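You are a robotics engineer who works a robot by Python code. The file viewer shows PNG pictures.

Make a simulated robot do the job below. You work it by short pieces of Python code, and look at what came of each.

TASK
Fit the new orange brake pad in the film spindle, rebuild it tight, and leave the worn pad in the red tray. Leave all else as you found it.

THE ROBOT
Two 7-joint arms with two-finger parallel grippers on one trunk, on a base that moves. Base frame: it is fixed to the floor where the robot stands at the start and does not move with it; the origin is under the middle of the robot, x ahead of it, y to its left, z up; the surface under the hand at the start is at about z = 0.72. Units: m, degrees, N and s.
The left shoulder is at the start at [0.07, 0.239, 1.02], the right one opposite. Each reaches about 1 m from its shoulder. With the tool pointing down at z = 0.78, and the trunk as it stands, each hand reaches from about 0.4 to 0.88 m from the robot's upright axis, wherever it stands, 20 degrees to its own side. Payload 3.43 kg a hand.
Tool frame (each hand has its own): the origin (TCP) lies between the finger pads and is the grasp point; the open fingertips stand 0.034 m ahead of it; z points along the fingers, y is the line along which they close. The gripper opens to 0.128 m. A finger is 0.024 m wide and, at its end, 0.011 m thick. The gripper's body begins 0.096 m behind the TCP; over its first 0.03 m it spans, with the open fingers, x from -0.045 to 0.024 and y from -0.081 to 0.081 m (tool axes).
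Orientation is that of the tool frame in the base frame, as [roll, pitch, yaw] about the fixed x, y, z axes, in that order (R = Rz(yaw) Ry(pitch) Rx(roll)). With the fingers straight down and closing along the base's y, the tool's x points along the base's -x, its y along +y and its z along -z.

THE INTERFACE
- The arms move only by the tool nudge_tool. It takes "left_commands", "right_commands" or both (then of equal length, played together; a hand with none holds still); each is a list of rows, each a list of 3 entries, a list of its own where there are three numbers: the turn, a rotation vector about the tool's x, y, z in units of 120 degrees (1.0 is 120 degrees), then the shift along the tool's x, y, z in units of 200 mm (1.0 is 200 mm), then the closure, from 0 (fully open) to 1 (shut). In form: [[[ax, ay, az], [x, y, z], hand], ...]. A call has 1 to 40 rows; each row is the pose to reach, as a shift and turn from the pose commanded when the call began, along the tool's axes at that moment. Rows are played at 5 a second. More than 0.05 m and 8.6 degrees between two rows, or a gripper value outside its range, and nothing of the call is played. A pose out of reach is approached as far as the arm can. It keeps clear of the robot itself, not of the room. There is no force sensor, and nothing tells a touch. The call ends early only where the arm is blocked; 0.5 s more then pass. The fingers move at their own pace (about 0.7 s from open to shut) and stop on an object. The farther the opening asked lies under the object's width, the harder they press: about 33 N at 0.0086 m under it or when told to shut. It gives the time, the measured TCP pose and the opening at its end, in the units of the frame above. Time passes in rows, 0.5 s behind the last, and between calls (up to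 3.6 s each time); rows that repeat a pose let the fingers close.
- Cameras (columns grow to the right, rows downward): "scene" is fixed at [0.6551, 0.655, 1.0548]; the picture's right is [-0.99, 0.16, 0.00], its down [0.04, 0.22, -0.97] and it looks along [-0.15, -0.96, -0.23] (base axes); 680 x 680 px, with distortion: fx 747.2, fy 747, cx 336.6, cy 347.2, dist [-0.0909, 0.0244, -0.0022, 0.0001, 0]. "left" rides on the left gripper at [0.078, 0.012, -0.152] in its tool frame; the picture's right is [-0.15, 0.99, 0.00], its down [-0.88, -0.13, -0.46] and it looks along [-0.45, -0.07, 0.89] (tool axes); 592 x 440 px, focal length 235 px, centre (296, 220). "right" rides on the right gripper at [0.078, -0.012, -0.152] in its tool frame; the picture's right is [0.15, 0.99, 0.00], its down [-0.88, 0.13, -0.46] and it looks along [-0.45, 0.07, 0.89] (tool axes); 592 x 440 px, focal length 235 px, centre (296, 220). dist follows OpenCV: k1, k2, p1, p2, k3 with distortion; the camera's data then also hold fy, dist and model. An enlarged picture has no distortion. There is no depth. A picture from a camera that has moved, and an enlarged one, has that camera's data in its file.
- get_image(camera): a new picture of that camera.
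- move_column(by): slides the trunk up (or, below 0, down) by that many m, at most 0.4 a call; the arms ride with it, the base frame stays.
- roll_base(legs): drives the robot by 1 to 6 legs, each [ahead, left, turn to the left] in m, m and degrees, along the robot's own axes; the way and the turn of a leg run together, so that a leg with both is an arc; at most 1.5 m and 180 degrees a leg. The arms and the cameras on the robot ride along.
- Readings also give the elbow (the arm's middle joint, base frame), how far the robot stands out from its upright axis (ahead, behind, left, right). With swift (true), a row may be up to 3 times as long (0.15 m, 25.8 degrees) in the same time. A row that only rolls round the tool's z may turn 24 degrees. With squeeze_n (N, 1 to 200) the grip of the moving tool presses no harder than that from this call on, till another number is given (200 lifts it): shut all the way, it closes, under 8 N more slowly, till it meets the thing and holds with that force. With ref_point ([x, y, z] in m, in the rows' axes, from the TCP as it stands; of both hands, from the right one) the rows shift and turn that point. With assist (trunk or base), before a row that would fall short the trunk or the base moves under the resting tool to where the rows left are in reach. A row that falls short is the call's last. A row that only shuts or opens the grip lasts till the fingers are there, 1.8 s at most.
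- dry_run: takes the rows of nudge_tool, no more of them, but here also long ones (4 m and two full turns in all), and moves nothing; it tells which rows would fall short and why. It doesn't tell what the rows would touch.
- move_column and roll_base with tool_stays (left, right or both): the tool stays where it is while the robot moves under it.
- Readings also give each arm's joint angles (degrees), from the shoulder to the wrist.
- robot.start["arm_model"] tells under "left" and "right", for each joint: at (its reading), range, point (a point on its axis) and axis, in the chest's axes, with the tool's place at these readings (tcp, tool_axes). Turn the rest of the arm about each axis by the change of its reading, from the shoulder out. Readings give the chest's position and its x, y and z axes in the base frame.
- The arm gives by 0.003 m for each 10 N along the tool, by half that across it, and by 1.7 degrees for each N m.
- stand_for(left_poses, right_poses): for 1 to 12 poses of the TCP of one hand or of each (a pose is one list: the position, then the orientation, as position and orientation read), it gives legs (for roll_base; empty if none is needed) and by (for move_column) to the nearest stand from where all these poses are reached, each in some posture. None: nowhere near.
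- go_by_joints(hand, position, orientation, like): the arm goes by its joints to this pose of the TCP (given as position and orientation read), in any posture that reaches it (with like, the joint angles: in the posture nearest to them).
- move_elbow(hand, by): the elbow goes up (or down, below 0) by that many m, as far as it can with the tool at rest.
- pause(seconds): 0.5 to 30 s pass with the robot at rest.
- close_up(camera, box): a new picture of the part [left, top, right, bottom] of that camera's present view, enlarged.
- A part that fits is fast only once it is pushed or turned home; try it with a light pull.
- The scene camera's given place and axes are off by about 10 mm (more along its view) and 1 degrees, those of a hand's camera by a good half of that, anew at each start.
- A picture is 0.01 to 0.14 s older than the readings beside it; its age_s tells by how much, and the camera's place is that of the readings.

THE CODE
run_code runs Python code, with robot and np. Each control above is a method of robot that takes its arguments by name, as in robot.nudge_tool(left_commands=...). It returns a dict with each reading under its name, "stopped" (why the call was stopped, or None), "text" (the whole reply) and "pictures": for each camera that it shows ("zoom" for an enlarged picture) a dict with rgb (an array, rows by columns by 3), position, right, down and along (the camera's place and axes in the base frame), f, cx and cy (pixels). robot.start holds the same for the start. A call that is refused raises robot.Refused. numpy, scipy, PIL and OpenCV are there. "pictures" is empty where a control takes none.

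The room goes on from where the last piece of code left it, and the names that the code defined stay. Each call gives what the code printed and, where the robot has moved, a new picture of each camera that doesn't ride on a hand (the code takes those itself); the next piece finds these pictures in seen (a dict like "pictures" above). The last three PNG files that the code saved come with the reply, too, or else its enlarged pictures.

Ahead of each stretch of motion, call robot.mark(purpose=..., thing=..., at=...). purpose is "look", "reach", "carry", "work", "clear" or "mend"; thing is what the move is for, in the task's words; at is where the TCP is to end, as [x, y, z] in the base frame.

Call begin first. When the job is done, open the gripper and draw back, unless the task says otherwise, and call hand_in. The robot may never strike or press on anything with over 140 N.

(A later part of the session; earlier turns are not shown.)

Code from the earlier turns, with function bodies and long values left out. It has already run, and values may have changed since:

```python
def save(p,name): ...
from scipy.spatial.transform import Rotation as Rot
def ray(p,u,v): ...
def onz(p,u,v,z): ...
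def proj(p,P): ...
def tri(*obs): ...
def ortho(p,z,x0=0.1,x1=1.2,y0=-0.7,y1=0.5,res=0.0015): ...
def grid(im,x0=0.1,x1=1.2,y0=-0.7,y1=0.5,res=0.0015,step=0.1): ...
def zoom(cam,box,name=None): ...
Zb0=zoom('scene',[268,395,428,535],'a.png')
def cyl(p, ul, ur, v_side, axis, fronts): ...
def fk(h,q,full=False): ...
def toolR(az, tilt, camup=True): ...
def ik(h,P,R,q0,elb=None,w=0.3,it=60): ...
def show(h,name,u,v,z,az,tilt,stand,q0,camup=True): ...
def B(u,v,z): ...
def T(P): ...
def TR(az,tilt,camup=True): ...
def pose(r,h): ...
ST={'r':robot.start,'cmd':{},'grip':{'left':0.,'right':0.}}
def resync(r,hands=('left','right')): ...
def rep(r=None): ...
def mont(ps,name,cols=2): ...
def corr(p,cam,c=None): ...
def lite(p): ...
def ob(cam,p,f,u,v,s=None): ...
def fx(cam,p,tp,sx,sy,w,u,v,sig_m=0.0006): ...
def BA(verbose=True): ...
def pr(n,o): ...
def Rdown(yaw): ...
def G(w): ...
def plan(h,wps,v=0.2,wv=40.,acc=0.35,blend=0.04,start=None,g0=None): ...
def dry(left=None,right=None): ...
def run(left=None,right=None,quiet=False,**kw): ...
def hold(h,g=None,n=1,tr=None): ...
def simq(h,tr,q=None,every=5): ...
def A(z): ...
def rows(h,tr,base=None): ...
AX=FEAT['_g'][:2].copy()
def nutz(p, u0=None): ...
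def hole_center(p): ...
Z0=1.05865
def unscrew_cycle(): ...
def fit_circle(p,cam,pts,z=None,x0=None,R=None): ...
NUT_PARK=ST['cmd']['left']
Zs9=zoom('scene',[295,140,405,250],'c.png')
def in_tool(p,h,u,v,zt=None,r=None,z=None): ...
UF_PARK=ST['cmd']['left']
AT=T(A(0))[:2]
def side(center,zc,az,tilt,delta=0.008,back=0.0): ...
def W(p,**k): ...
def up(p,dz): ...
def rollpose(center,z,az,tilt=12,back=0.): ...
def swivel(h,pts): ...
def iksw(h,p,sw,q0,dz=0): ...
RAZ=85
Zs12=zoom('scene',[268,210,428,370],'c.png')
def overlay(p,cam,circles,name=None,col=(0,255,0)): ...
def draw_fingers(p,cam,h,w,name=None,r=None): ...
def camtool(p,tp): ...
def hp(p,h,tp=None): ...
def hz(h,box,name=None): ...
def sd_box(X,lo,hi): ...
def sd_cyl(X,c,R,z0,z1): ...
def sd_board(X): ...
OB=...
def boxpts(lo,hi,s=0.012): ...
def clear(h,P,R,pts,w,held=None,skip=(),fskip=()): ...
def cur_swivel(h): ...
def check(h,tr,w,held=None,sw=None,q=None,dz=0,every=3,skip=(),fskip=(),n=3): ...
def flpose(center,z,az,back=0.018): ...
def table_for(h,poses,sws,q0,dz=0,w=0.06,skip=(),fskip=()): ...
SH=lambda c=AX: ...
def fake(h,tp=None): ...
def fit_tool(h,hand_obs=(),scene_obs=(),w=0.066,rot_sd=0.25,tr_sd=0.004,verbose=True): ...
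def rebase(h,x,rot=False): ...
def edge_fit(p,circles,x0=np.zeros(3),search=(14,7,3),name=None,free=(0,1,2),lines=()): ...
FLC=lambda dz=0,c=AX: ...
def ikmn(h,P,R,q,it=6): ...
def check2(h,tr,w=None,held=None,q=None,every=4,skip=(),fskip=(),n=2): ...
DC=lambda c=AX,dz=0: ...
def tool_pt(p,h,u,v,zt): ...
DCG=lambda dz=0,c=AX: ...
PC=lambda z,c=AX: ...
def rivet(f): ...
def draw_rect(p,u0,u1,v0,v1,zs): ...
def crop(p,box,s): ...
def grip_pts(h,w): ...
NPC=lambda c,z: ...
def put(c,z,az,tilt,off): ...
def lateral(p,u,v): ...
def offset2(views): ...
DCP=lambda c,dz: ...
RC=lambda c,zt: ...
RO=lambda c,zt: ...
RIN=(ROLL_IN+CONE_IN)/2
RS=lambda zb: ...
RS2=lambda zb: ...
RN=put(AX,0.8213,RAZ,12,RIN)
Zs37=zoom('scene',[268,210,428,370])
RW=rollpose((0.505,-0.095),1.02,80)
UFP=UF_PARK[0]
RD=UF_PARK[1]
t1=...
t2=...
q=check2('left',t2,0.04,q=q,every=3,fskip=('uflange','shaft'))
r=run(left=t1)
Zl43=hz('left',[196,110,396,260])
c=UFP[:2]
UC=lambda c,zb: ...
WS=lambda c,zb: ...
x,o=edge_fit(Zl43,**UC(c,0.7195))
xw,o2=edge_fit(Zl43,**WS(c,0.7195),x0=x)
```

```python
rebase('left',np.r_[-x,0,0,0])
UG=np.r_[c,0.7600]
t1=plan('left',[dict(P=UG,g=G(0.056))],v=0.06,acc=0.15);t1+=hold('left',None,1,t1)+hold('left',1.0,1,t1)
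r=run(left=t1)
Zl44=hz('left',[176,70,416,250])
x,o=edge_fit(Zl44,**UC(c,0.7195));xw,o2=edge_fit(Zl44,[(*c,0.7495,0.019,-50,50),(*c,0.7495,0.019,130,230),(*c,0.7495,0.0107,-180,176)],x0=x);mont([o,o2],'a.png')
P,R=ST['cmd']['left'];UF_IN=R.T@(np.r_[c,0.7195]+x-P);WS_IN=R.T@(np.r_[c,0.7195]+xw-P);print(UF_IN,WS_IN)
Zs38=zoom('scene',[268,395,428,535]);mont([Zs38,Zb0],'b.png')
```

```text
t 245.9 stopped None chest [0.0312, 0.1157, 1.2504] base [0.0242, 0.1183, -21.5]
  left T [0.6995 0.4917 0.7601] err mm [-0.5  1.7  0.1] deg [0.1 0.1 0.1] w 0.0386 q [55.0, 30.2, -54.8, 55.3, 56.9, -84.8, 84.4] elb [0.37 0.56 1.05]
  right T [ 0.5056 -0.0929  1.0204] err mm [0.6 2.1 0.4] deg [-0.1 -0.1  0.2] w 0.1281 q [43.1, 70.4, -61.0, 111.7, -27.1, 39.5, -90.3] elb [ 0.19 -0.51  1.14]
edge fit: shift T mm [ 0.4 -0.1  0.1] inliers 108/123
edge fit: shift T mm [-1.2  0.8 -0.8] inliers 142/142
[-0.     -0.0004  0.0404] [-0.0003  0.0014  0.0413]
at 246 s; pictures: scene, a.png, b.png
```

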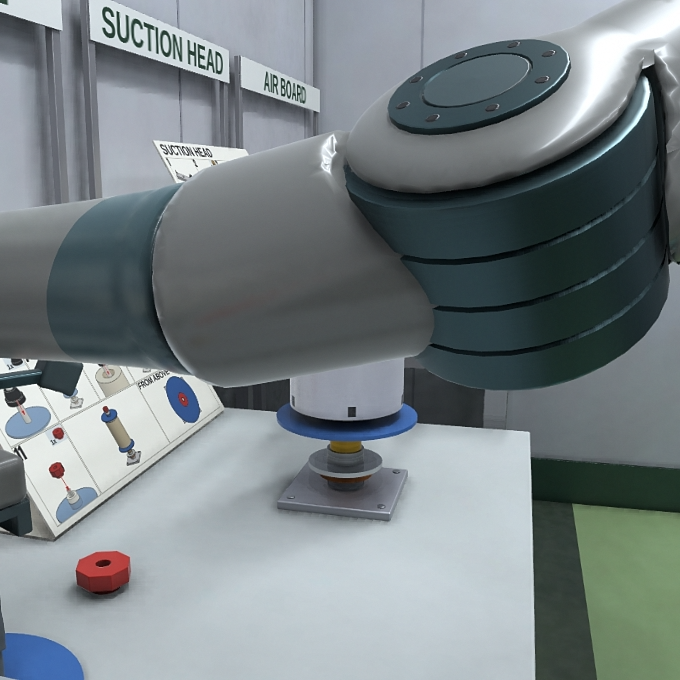

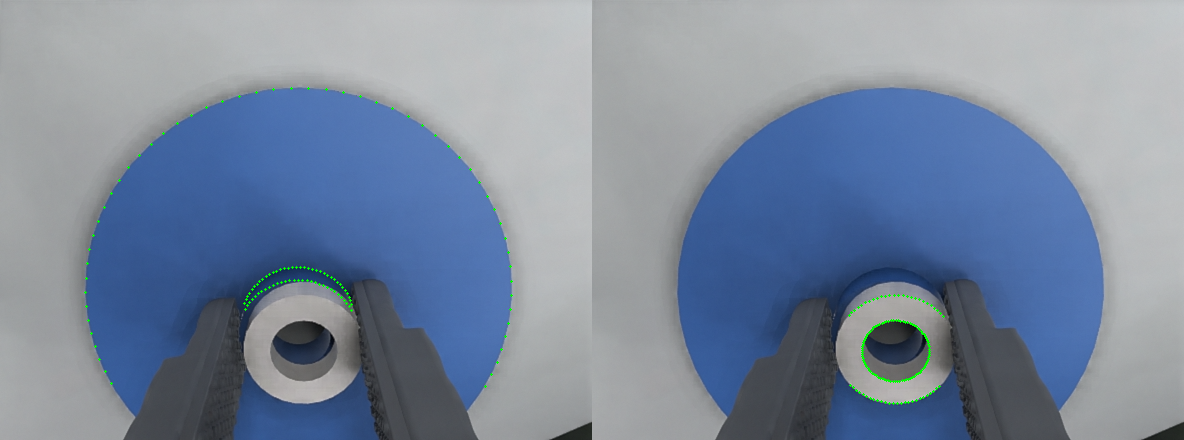

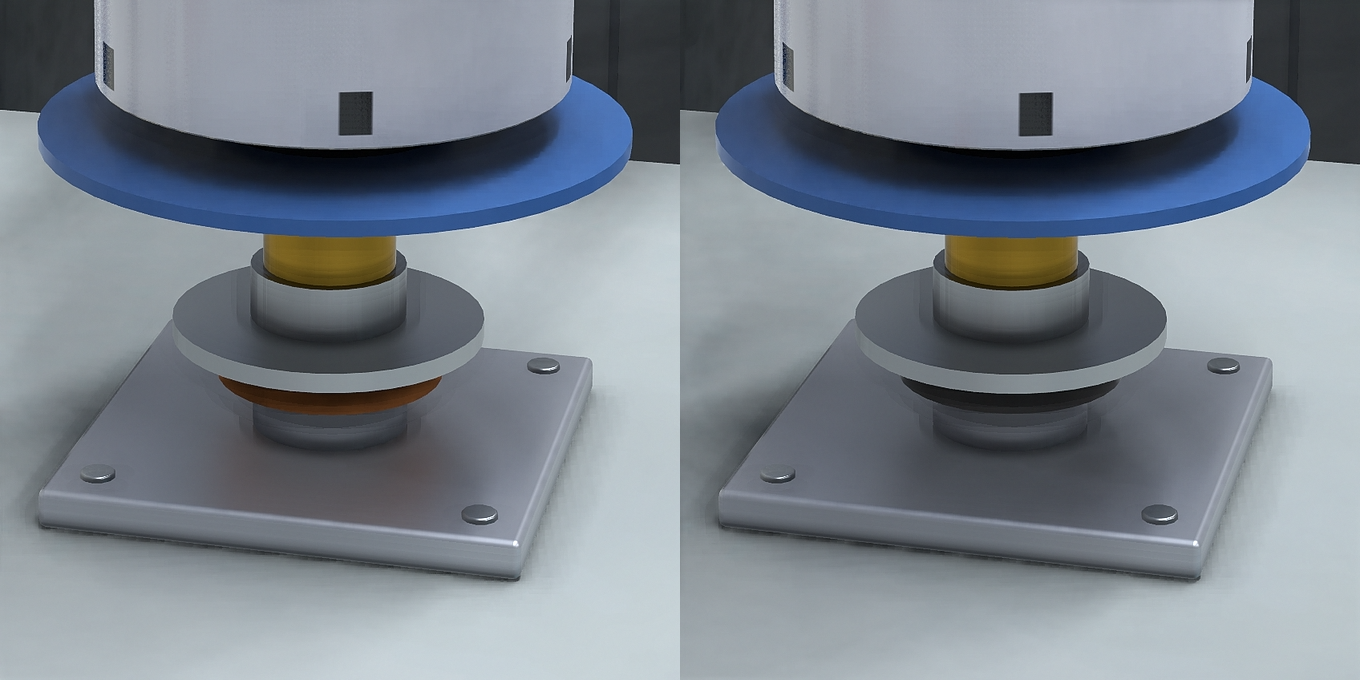

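```python
OB.pop('uflange')
OB['rhand']=lambda X:sd_box(X,[0.40,-0.25,0.97],[0.61,-0.05,1.06])
def putd(c,z,off): return np.r_[c[:2],z]-RD@off,RD
UIN=UF_IN+[0,0.0005,0]
UTOP=putd(AX,1.063,UIN)
robot.mark(purpose='carry',thing='upper blue flange with the white spacer onto the shaft',at=putd(AX,1.005,UIN)[0].tolist())
r=robot.move_elbow(hand='left',by=0.06);ST['r']=r;print('swivel',cur_swivel('left'),r['stopped'])
t1=plan('left',[dict(P=UG+[0,0,0.12],v=0.14,b=0.06),dict(P=B(0.63,0.33,1.125),b=0.10),W(up(UTOP,0.012),b=0.01),W(UTOP,v=0.05)],v=0.2,acc=0.25)
q=check2('left',t1,0.04,[(0.075,0,0.004,UF_IN)],every=4);dry(left=t1)
r=run(left=t1);print('swivel',cur_swivel('left'))
Zs39=zoom('scene',[268,120,428,280])
xs,o=edge_fit(corr(Zs39,'scene'),[(*AX,1.063,0.075,-80,80),(*AX,1.067,0.075,-80,80)],lines=[(*AX,0.075,1.0635,1.0665)],name='b.png')
Zr35=hz('right',[250,50,450,200]);Zl45=hz('left',[220,150,380,270]);mont([Zr35,Zl45],'a.png')
```

```text
swivel 0.5504114523307944 None
 0 [0.7   0.49  0.765]   67   33  -85   54   79  -73   89  sw  1 [0.39 0.58 1.11] held/table 0.005 finger/table 0.011
 4 [0.698 0.486 0.859]   74   38  -84   65   80  -81   95  sw  3 [0.39 0.61 1.15] held/benchL 0.045 held/boardL 0.091
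 8 [0.67  0.421 0.986]   83   39  -82   81   84  -93  108  sw  6 [0.39 0.61 1.21] held/benchL 0.144 held/board 0.146
12 [0.629 0.326 1.1  ]   92   33  -79   90   91 -102  124  sw  9 [0.42 0.58 1.27] held/roll 0.137 held/shaft 0.169
16 [0.574 0.184 1.119]   93   21  -78   95   94 -102  142  sw  8 [0.45 0.49 1.28] held/shaft 0.031 held/roll 0.074
20 [0.538 0.089 1.108]   93   10  -80   94   94 -101  152  sw  6 [0.47 0.41 1.28] finger/shaft 0.022 held/rhand 0.065
21 [0.538 0.089 1.103]   93   10  -80   94   94 -101  152  sw  6 [0.47 0.41 1.28] finger/shaft 0.018 held/rhand 0.064
 worst: held/table 0.005 finger/table 0.011 finger/shaft 0.018 held/shaft 0.024 held/benchL 0.041 held/nut 0.058
every row is in reach
t 252.4 stopped None chest [0.0313, 0.1152, 1.2483] base [0.0242, 0.1183, -21.5]
  left T [0.5388 0.0924 1.1012] err mm [ 1.1  3.2 -2.2] deg [0.1 0.1 0.1] w 0.0386 q [95.2, 11.4, -82.6, 95.8, 95.8, -97.9, 152.4] elb [0.47 0.42 1.29]
  right T [ 0.5057 -0.0933  1.0201] err mm [0.7 1.7 0.1] deg [-0.  -0.1  0.1] w 0.1281 q [44.8, 70.8, -62.9, 111.9, -26.3, 39.0, -90.8] elb [ 0.19 -0.51  1.14]
swivel 2.9470149793291855
edge fit: shift T mm [ 1.3  4.1 -0.6] inliers 92/110
at 252 s; pictures: scene, b.png, a.png
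```

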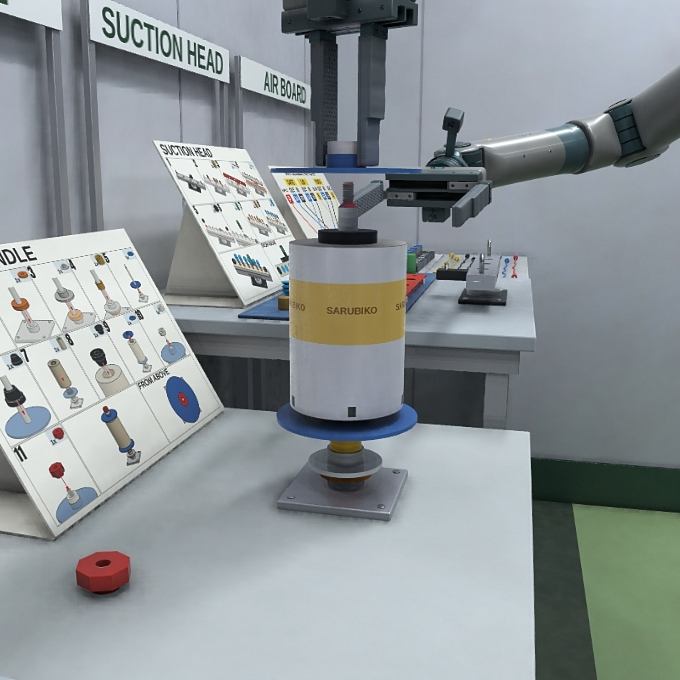

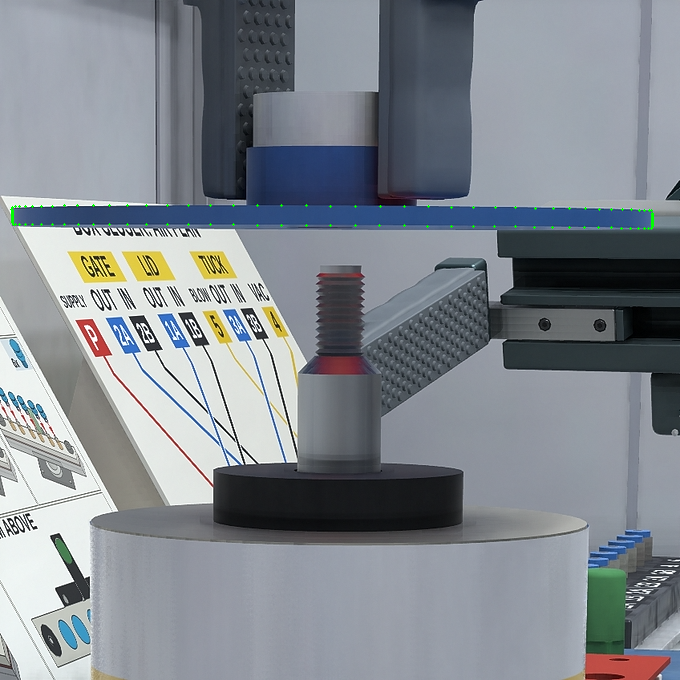

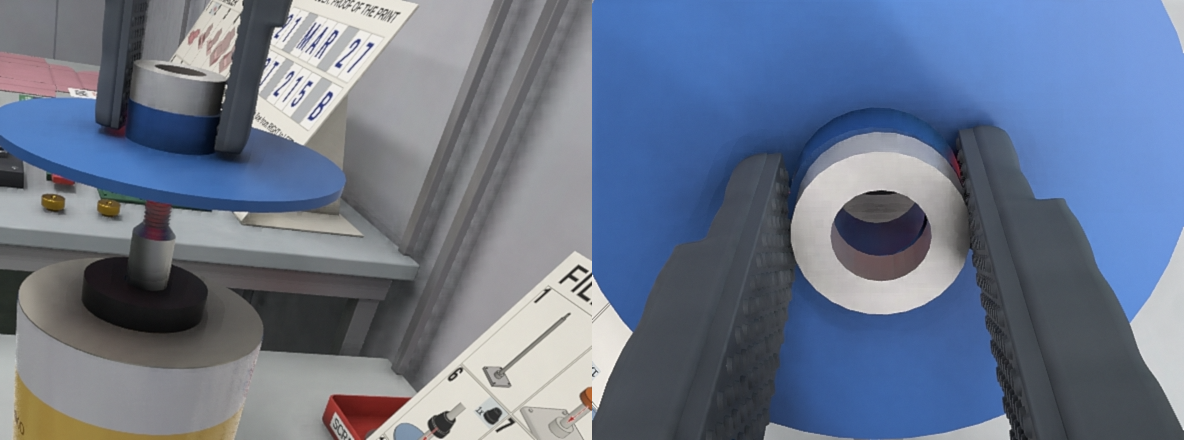

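```python
Zr36=hz('right',[275,55,345,107]);Zr37=hz('right',[268,105,338,157])
x1,o1=edge_fit(Zr35,[(*AX,1.063,0.075,-60,100),(*AX,1.067,0.075,-60,130),(*AX,1.067,0.02,-60,60)],free=(0,1,2))
x2,o2=edge_fit(Zr35,[(*AX,0.993,0.06,-110,110),(*AX,0.993,0.03,-70,70)],lines=[(*AX,0.01,1.008,1.026)],free=(0,1,2))
mont([o1,o2,Zr36,Zr37],'a.png')
n,_,_=lateral(Zr35,170,150);cs=corr(Zs39,'scene');n2,a,_=lateral(cs,332,217);_,b,_=lateral(cs,339.8,400)
print(n@(x1-x2)[:2],a-b)
e=np.r_[np.linalg.solve(np.array([n,n2]),[n@(x1-x2)[:2],a-b]),0];print(T(e),T(x1-x2))
```

```text
edge fit: shift T mm [ 2.6  5.5 -1.4] inliers 109/120
edge fit: shift T mm [-0.1  1.3  0.5] inliers 97/120
-0.00171825525055779 0.0022443986456543424
[0.002  0.0012 0.    ] [ 0.0027  0.0042 -0.002 ]
at 252 s; pictures: a.png
```

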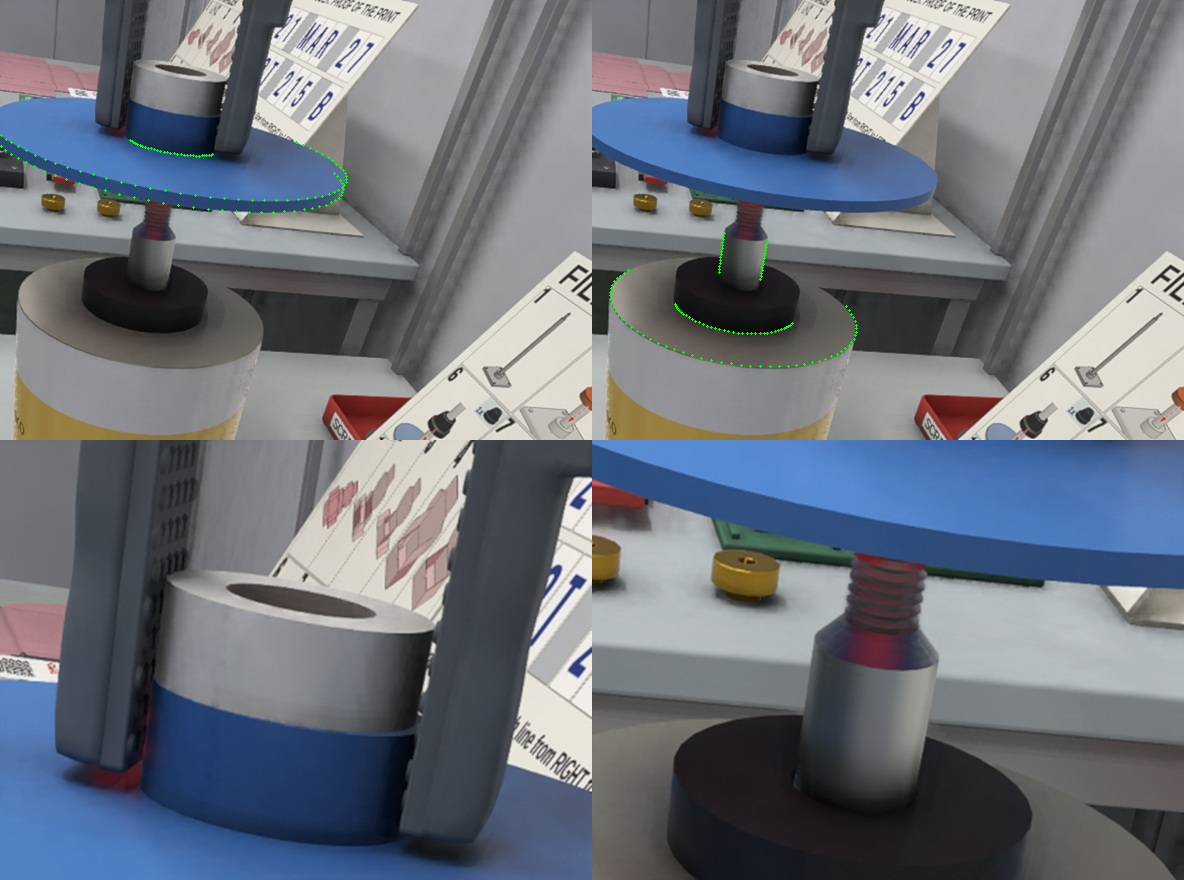

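```python
rebase('left',np.r_[B(0.0017,0.0026,-0.001),0,0,0])
t1=plan('left',[W(putd(AX,1.056,UIN),b=0.003),W(putd(AX,1.034,UIN))],v=0.035,acc=0.12)
r=run(left=t1)
Zl46=hz('left',[250,170,350,245]);Zs40=zoom('scene',[268,120,428,280])
xs,o=edge_fit(corr(Zs40,'scene'),[(*AX,1.034,0.075,-80,80),(*AX,1.038,0.075,-80,80)],lines=[(*AX,0.075,1.0345,1.0375)],name='b.png')
mont([overlay(Zl46,'fix',[(*AX,1.0535,0.005),(*AX,1.064,0.0107)]),Zl46],'a.png')
```

```text
t 254.7 stopped None chest [0.0313, 0.1151, 1.2483] base [0.0242, 0.1183, -21.5]
  left T [0.5353 0.0888 1.0726] err mm [-2.4 -0.4 -1.8] deg [0.2 0.  0.1] w 0.0386 q [92.9, 11.3, -84.0, 97.0, 93.5, -96.2, 153.2] elb [0.47 0.42 1.28]
  right T [ 0.5057 -0.0934  1.02  ] err mm [0.7 1.6 0. ] deg [-0.  -0.1  0. ] w 0.1281 q [44.8, 70.8, -62.9, 111.9, -26.3, 39.1, -90.8] elb [ 0.19 -0.51  1.14]
edge fit: shift T mm [-3.2  9.4 -0.3] inliers 99/110
at 255 s; pictures: scene, b.png, a.png
```

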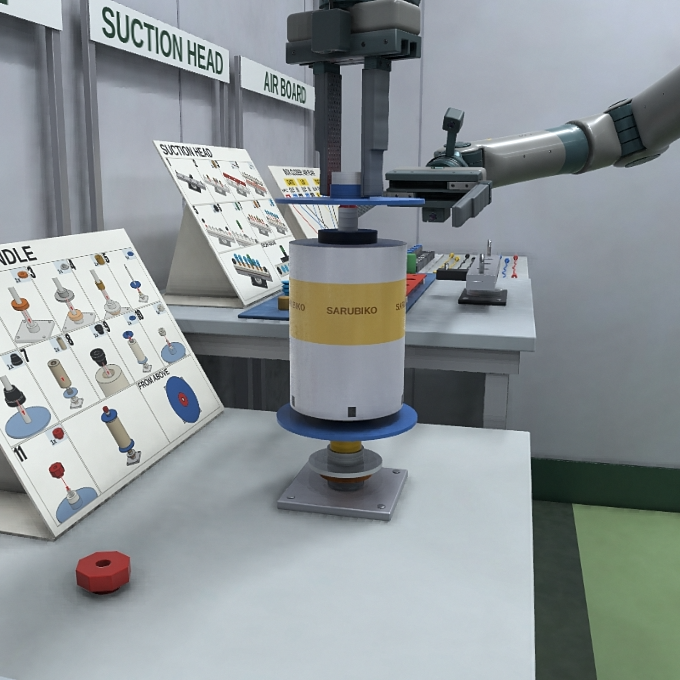

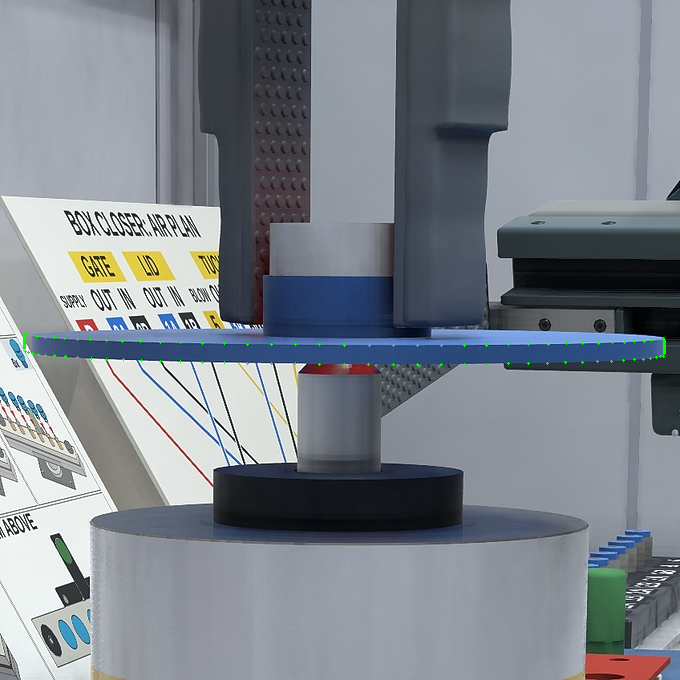

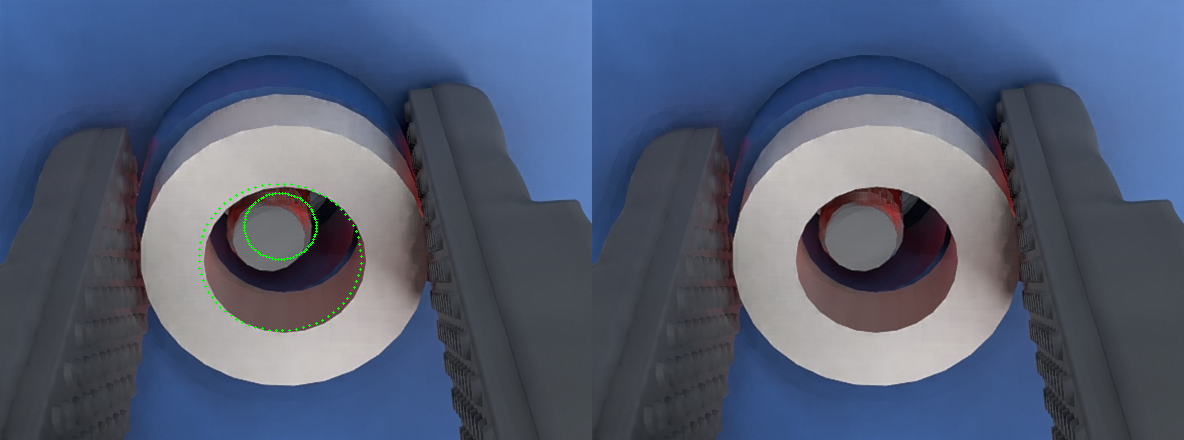

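```python
rebase('left',np.r_[B(-0.0013,-0.0004,-0.0005),0,0,0])
UN=putd(AX,1.0045,UIN)
t1=plan('left',[W(UN)],v=0.025,acc=0.1);t1+=hold('left',None,1,t1)
r=run(left=t1)
Zs41=zoom('scene',[295,140,405,250]);mont([Zs41,Zs9],'b.png')
Zl47=hz('left',[220,150,380,270],'a.png')
```

```text
t 256.6 stopped None chest [0.0317, 0.1147, 1.2494] base [0.0242, 0.1183, -21.5]
  left T [0.5372 0.0877 1.0454] err mm [-0.5 -1.5  0.5] deg [0.2 0.  0.1] w 0.0386 q [91.1, 11.4, -86.2, 97.2, 91.4, -93.9, 153.1] elb [0.47 0.42 1.26]
  right T [ 0.5058 -0.0932  1.02  ] err mm [0.8 1.8 0. ] deg [-0.  -0.1  0.1] w 0.1281 q [44.6, 70.7, -62.9, 111.8, -26.2, 39.1, -91.0] elb [ 0.19 -0.51  1.14]
at 257 s; pictures: scene, b.png, a.png
```

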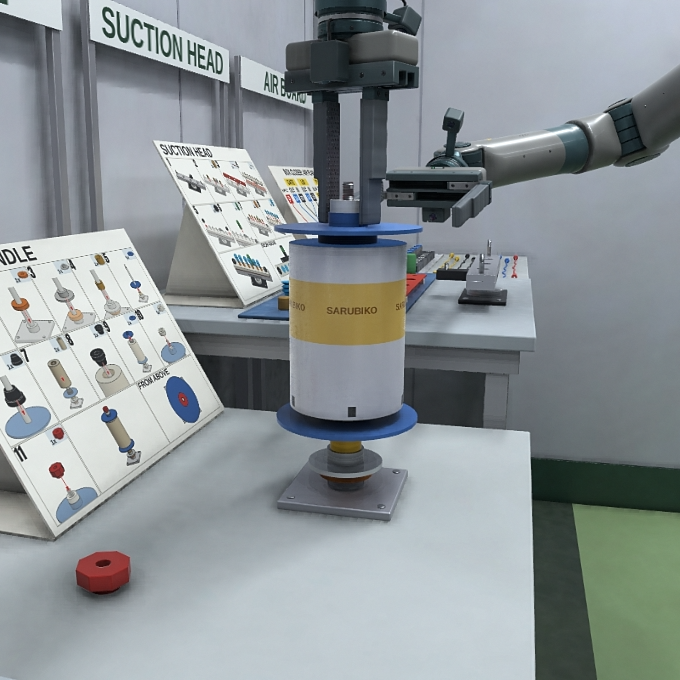

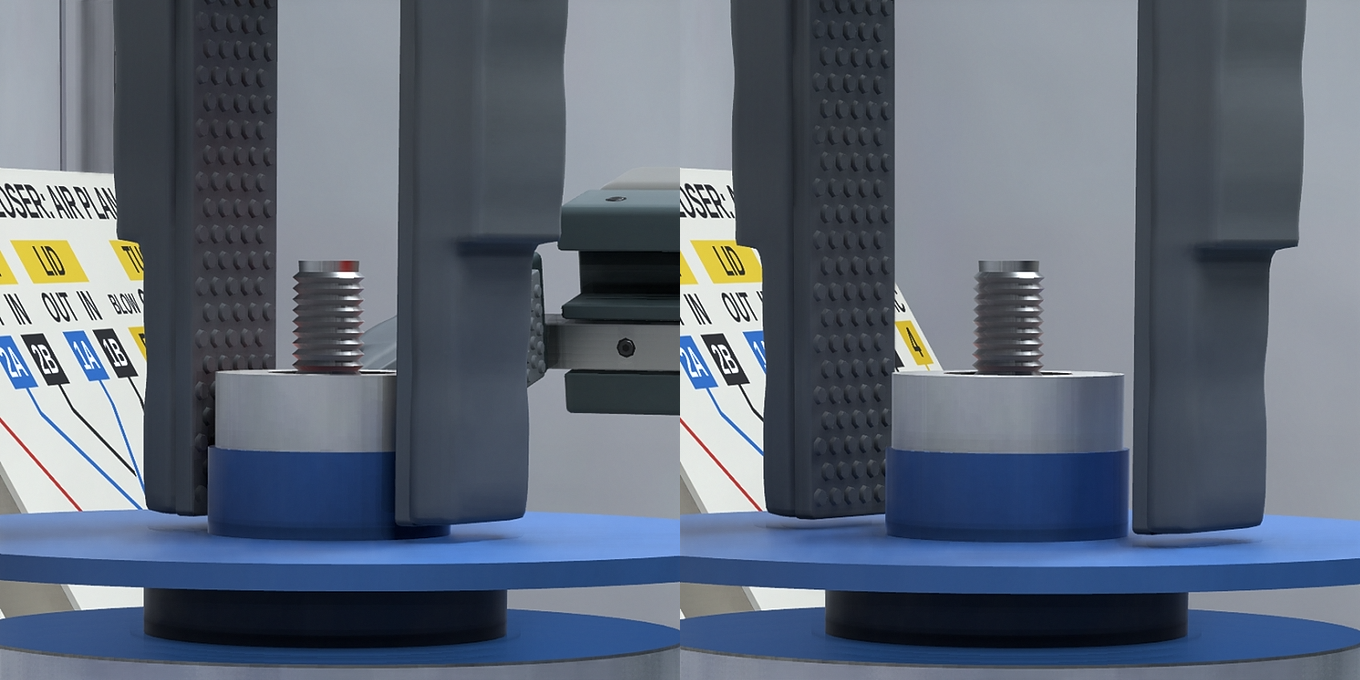

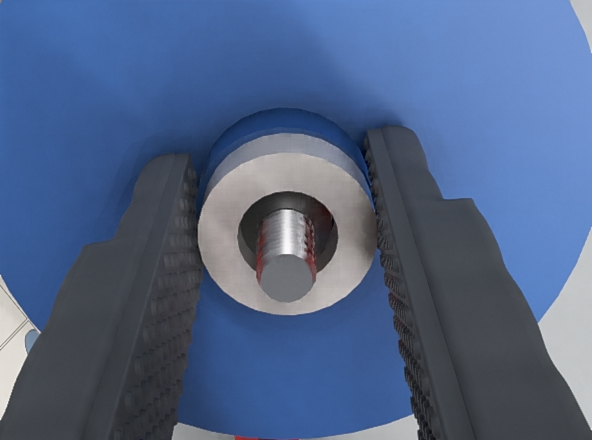

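```python
robot.mark(purpose='clear',thing='upper blue flange with the white spacer',at=A(1.115).tolist())
r=run(left=hold('left',G(0.062),1),quiet=True)
PN=NUT_PARK[0]
robot.mark(purpose='reach',thing='red nut',at=PN.tolist())
t1=plan('left',[dict(P=A(1.122),v=0.12,b=0.025),dict(P=B(0.66,0.29,1.09),b=0.08),dict(P=PN+[0,0,0.10],b=0.05),dict(P=PN+[0,0,0.03],v=0.1)],v=0.22,acc=0.3)
q=check2('left',t1,None,every=0);dry(left=t1)
r=run(left=t1);print('swivel',cur_swivel('left'))
Zl48=hz('left',[236,140,356,230],'a.png')
```

```text
worst: finger/roll 0.012 finger/nut 0.013 finger/shaft 0.021 finger/table 0.033 finger/board 0.054 body/board 0.088
every row is in reach
t 261.8 stopped None chest [0.0322, 0.1159, 1.2485] base [0.0242, 0.1183, -21.5]
  left T [0.6887 0.3364 0.7871] err mm [-1.3  1.4  0.9] deg [0.2 0.  0.1] w 0.0618 q [71.0, 25.8, -90.5, 66.1, 77.4, -75.1, 109.3] elb [0.42 0.52 1.12]
  right T [ 0.5056 -0.0933  1.02  ] err mm [0.6 1.7 0. ] deg [-0.  -0.1  0. ] w 0.1281 q [44.7, 70.8, -62.8, 111.8, -26.1, 39.2, -91.0] elb [ 0.19 -0.51  1.14]
swivel 0.6527716396515
at 262 s; pictures: scene, a.png
```

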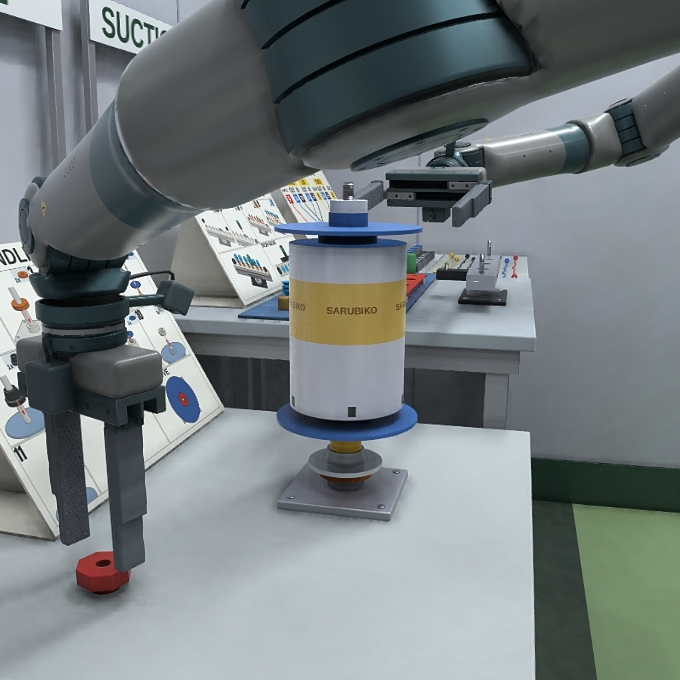

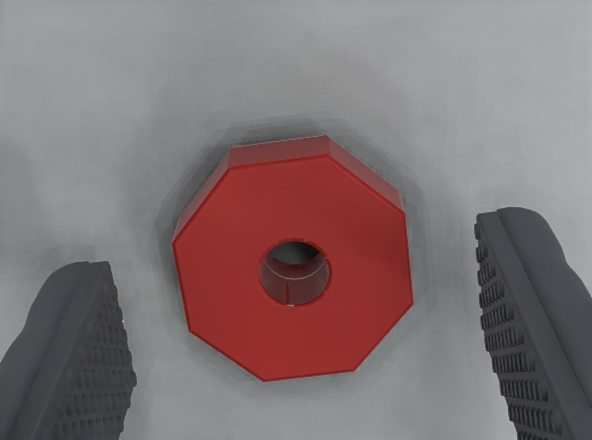

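```python
def nut_fit(p,pts,z):
    Q=np.array([onz(p,u,v,z) for u,v in pts]);c=Q.mean(0);d=Q-c
    ang=np.degrees(np.angle(np.exp(8j*np.arctan2(d[:,1],d[:,0])).mean()*-1))/8
    return c,np.linalg.norm(d,axis=1).mean(),ang
c,Rr,ang=nut_fit(Zl48,[(229,168),(329,155),(405,212),(413,302),(354,371),(264,380),(189,331),(173,243)],0.7417)
print(T(c),Rr,ang,Rot.from_matrix(RD).as_euler('xyz',degrees=True))
NG=np.r_[c[:2],0.7565]-RD[:,0]*0.0007
t1=plan('left',[dict(P=NG,g=G(0.056))],v=0.05,acc=0.15)
r=run(left=t1)
Zl49=hz('left',[236,165,356,255],'a.png')
```

```text
[0.6903 0.3326 0.7417] 0.022895184396098767 0.5231803361860149 [ 180.     0.  -134.6]
t 263.5 stopped None chest [0.0303, 0.117, 1.2508] base [0.0242, 0.1183, -21.5]
  left T [0.6901 0.3351 0.7562] err mm [-0.4  1.8 -0.3] deg [0.3 0.3 0.2] w 0.0566 q [69.1, 23.9, -91.6, 62.0, 77.1, -72.4, 107.6] elb [0.42 0.51 1.11]
  right T [ 0.5058 -0.0933  1.0199] err mm [ 0.8  1.7 -0.1] deg [-0.  -0.1  0. ] w 0.1281 q [44.5, 70.7, -62.8, 111.7, -26.1, 39.2, -91.3] elb [ 0.19 -0.51  1.14]
at 264 s; pictures: scene, a.png
```

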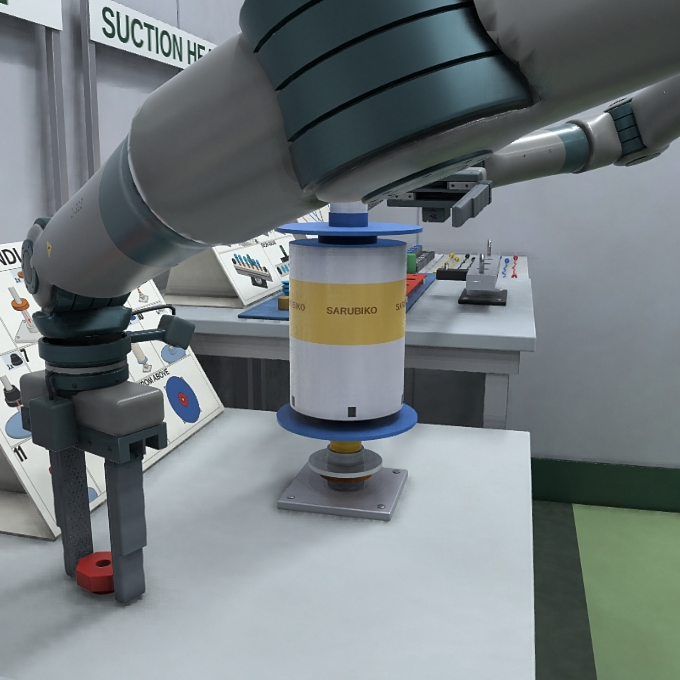

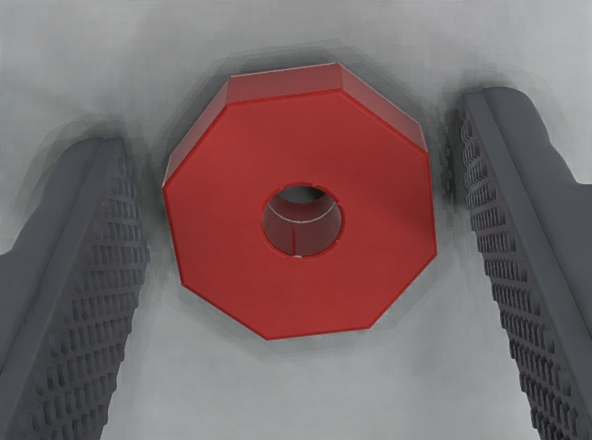

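```python
c,Rr,ang=nut_fit(Zl49,[(227,104),(340,90),(429,153),(437,253),(369,328),(268,339),(183,285),(164,188)],0.7417)
P,R=ST['cmd']['left'];print(R.T@(c-P),Rr,ang)
r=run(left=hold('left',1.0,1))
Zl50=hz('left',[236,165,356,255],'a.png')
```

```text
[0.0013 0.0003 0.0148] 0.022815985041944715 0.7498674131607537
t 264.7 stopped None chest [0.0303, 0.117, 1.2508] base [0.0242, 0.1183, -21.5]
  left T [0.6903 0.3352 0.7562] err mm [-0.2  1.9 -0.3] deg [0.2 0.  0.1] w 0.0445 q [69.0, 24.0, -91.5, 62.1, 77.0, -72.3, 107.7] elb [0.42 0.51 1.11]
  right T [ 0.5058 -0.0932  1.02  ] err mm [0.8 1.8 0. ] deg [-0.  -0.1  0. ] w 0.1281 q [44.5, 70.7, -62.8, 111.7, -26.1, 39.2, -91.3] elb [ 0.19 -0.51  1.14]
at 265 s; pictures: scene, a.png
```

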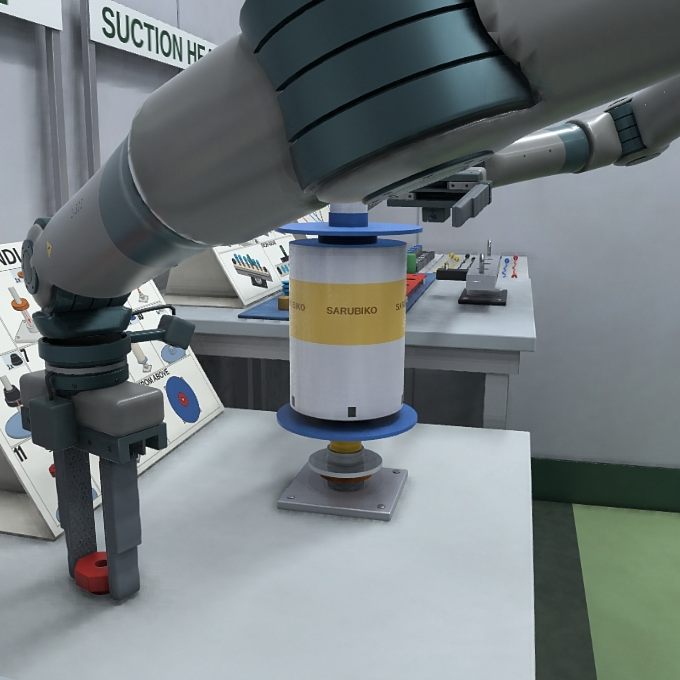

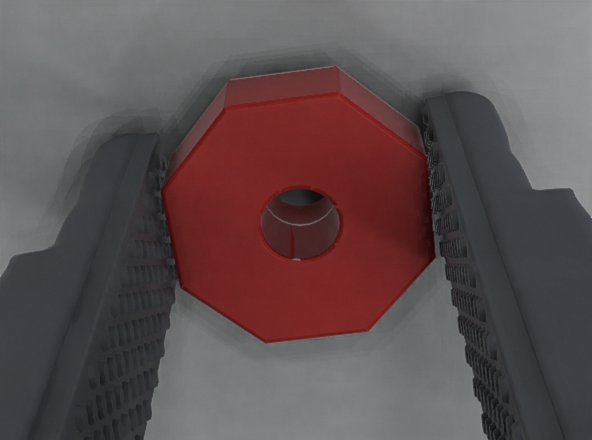

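```python
OB.pop('nut');OB['uflange']=lambda X:np.minimum(sd_cyl(X,AT,0.075,1.005,1.009),sd_cyl(X,AT,0.02,1.005,1.035))
NIN=np.array([0.0008,0,0.037])
robot.mark(purpose='carry',thing='red nut onto the stud',at=A(1.08).tolist())
NT=putd(AX,1.058,NIN)
t1=plan('left',[dict(P=NG+[0,0,0.10],v=0.15,b=0.05),dict(P=B(0.66,0.29,1.11),b=0.08),W(up(NT,0.022),b=0.012),W(NT,v=0.05)],v=0.22,acc=0.3)
q=check2('left',t1,0.044,[(0.023,0,0.022,NIN)],every=0);dry(left=t1)
r=run(left=t1);print('swivel',cur_swivel('left'))
Zs42=zoom('scene',[295,125,405,235],'b.png')
Zr38=hz('right',[262,55,372,137]);Zl51=hz('left',[236,140,356,230]);mont([Zr38,Zl51],'a.png')
```

```text
worst: held/table 0.006 finger/table 0.009 held/shaft 0.014 finger/shaft 0.014 held/uflange 0.023 finger/uflange 0.026
every row is in reach
t 268.8 stopped None chest [0.0309, 0.116, 1.2474] base [0.0242, 0.1183, -21.5]
  left T [0.538  0.09   1.0961] err mm [ 0.  -0.   1.1] deg [0.2 0.  0.1] w 0.0445 q [94.5, 11.2, -82.7, 96.1, 95.1, -97.7, 152.7] elb [0.47 0.42 1.29]
  right T [ 0.5056 -0.0932  1.0201] err mm [0.6 1.8 0.1] deg [-0.  -0.1  0.1] w 0.1281 q [44.8, 70.7, -62.9, 111.9, -26.2, 39.1, -90.8] elb [ 0.19 -0.51  1.14]
swivel 3.188739429495091
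at 269 s; pictures: scene, b.png, a.png
```

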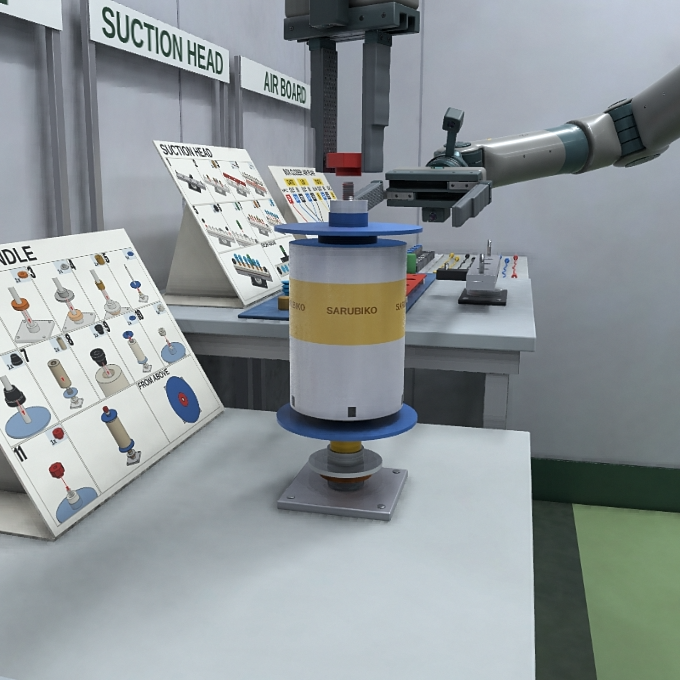

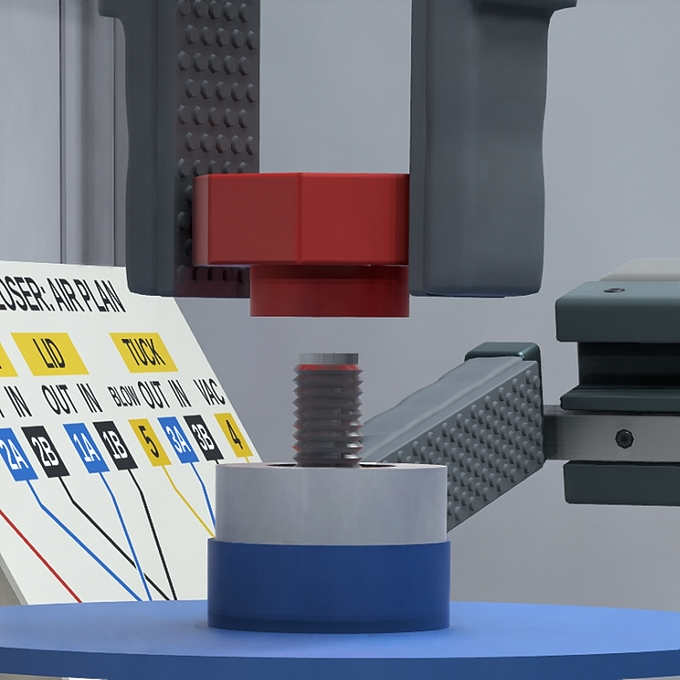

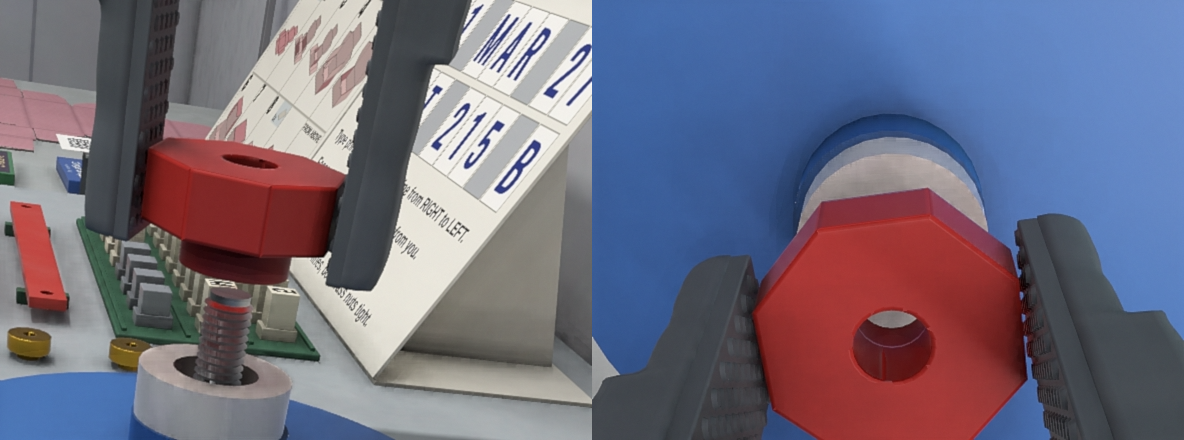

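```python
Zr39=hz('right',[282,80,330,128],'b.png')
e=offset2([(Zr38,(250,161),(230,292)),(corr(Zs42,'scene'),(329.5,310),(328.7,356))])
x,o=edge_fit(Zl51,[(*AX,1.035,0.019,-75,75),(*AX,1.009,0.02,-70,70),(*AX,1.023,0.02,-60,60)],free=(0,1),name='a.png')
print('nut bottom z',lateral(corr(Zs42,'scene'),329.5,317)[2])
```

```text
part 0.3 shaft 0.3 mm; z 1.0811 1.0537 n [-0.98  0.21]
  part -0.1 shaft -0.1 mm; z 1.0603 1.0530 n [0.97 0.23]
part minus shaft, T mm [-0.  -0.1  0. ]
edge fit: shift T mm [ 0.3 -0.8  0. ] inliers 70/105
nut bottom z 1.0592137699639304
at 269 s; pictures: b.png, a.png
```

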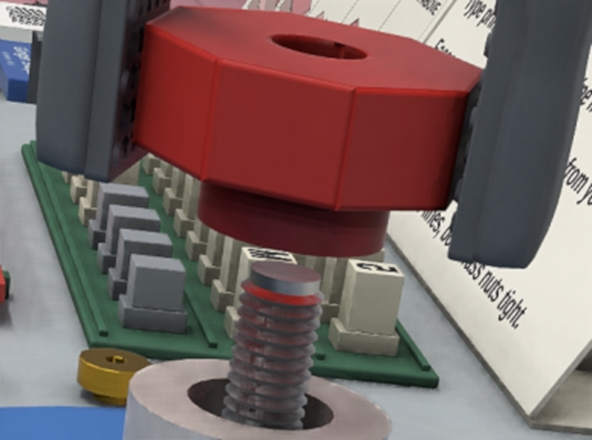

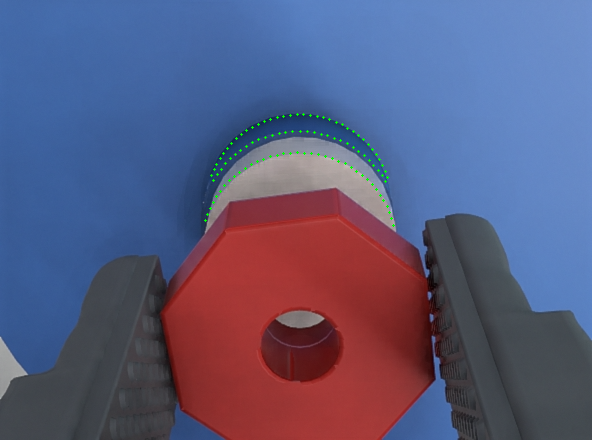

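```python
t1=plan('left',[W(putd(AX,1.0415,NIN))],v=0.02,acc=0.08);t1+=hold('left',None,1,t1)
r=run(left=t1)
Zs43=zoom('scene',[295,140,405,250],'b.png');print('rise over the tight height',nutz(Zs43)-Z0)
Zl52=hz('left',[236,165,356,255],'a.png')
```

```text
t 270.2 stopped None chest [0.0303, 0.1159, 1.2495] base [0.0242, 0.1183, -21.5]
  left T [0.5384 0.0906 1.0806] err mm [0.5 0.6 2.1] deg [ 0.3 -0.   0.1] w 0.0445 q [93.8, 11.3, -84.3, 96.5, 94.2, -96.1, 152.8] elb [0.47 0.42 1.28]
  right T [ 0.5055 -0.093   1.0202] err mm [0.5 2.  0.2] deg [-0.  -0.1  0. ] w 0.1281 q [44.7, 70.7, -62.9, 111.8, -26.2, 39.1, -91.0] elb [ 0.19 -0.51  1.14]
rise over the tight height 0.007232719070914717
at 270 s; pictures: scene, b.png, a.png
```

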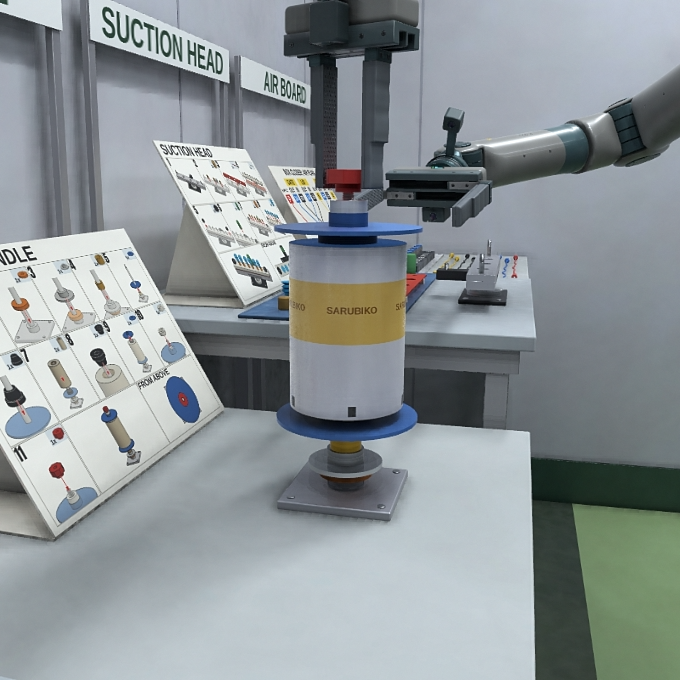

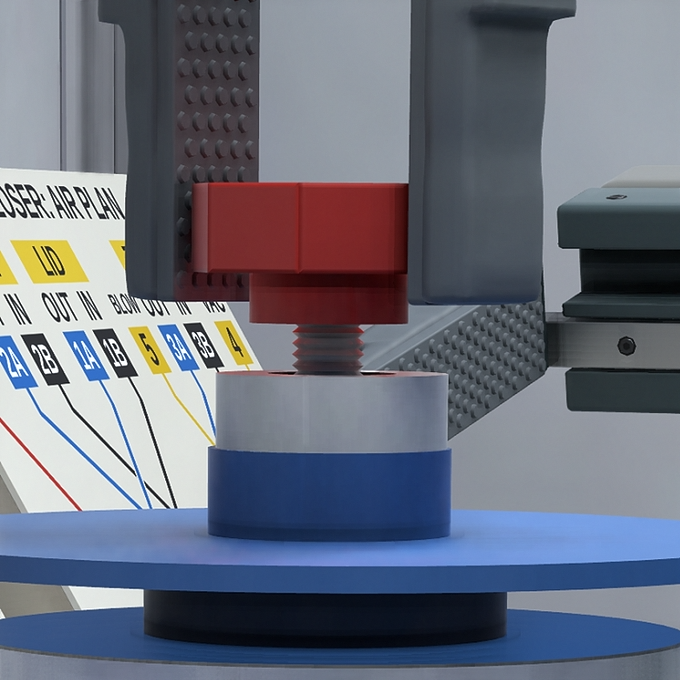

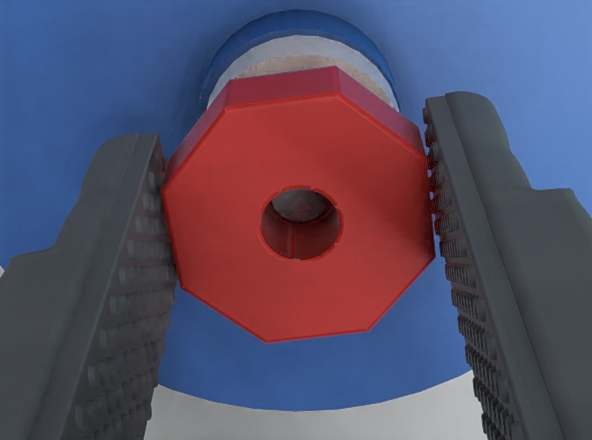

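```python
robot.mark(purpose='work',thing='red nut: screw on',at=A(1.074).tolist())
P,R=ST['cmd']['left']
tr=plan('left',[dict(P=np.r_[AX,P[2]-0.0025],turn=[0,0,-315])],wv=100,acc=0.35)
r=run(left=tr);ON=[315]
Zs44=zoom('scene',[295,140,405,250],'b.png');print('rise',nutz(Zs44)-Z0)
Zl53=hz('left',[236,165,356,255],'a.png')
```

```text
t 274.6 stopped None chest [0.0305, 0.116, 1.2533] base [0.0241, 0.1183, -21.5]
  left T [0.5385 0.0905 1.0782] err mm [0.8 1.3 2.2] deg [ 0.  -0.   0.5] w 0.0445 q [89.6, 11.0, -79.7, 96.7, 90.6, -100.0, -161.7] elb [0.47 0.42 1.26]
  right T [ 0.5056 -0.093   1.0202] err mm [0.6 2.  0.2] deg [-0.1 -0.1  0. ] w 0.1281 q [44.2, 70.5, -62.9, 111.4, -26.1, 39.2, -91.6] elb [ 0.19 -0.51  1.14]
rise 0.005677504505265052
at 275 s; pictures: scene, b.png, a.png
```

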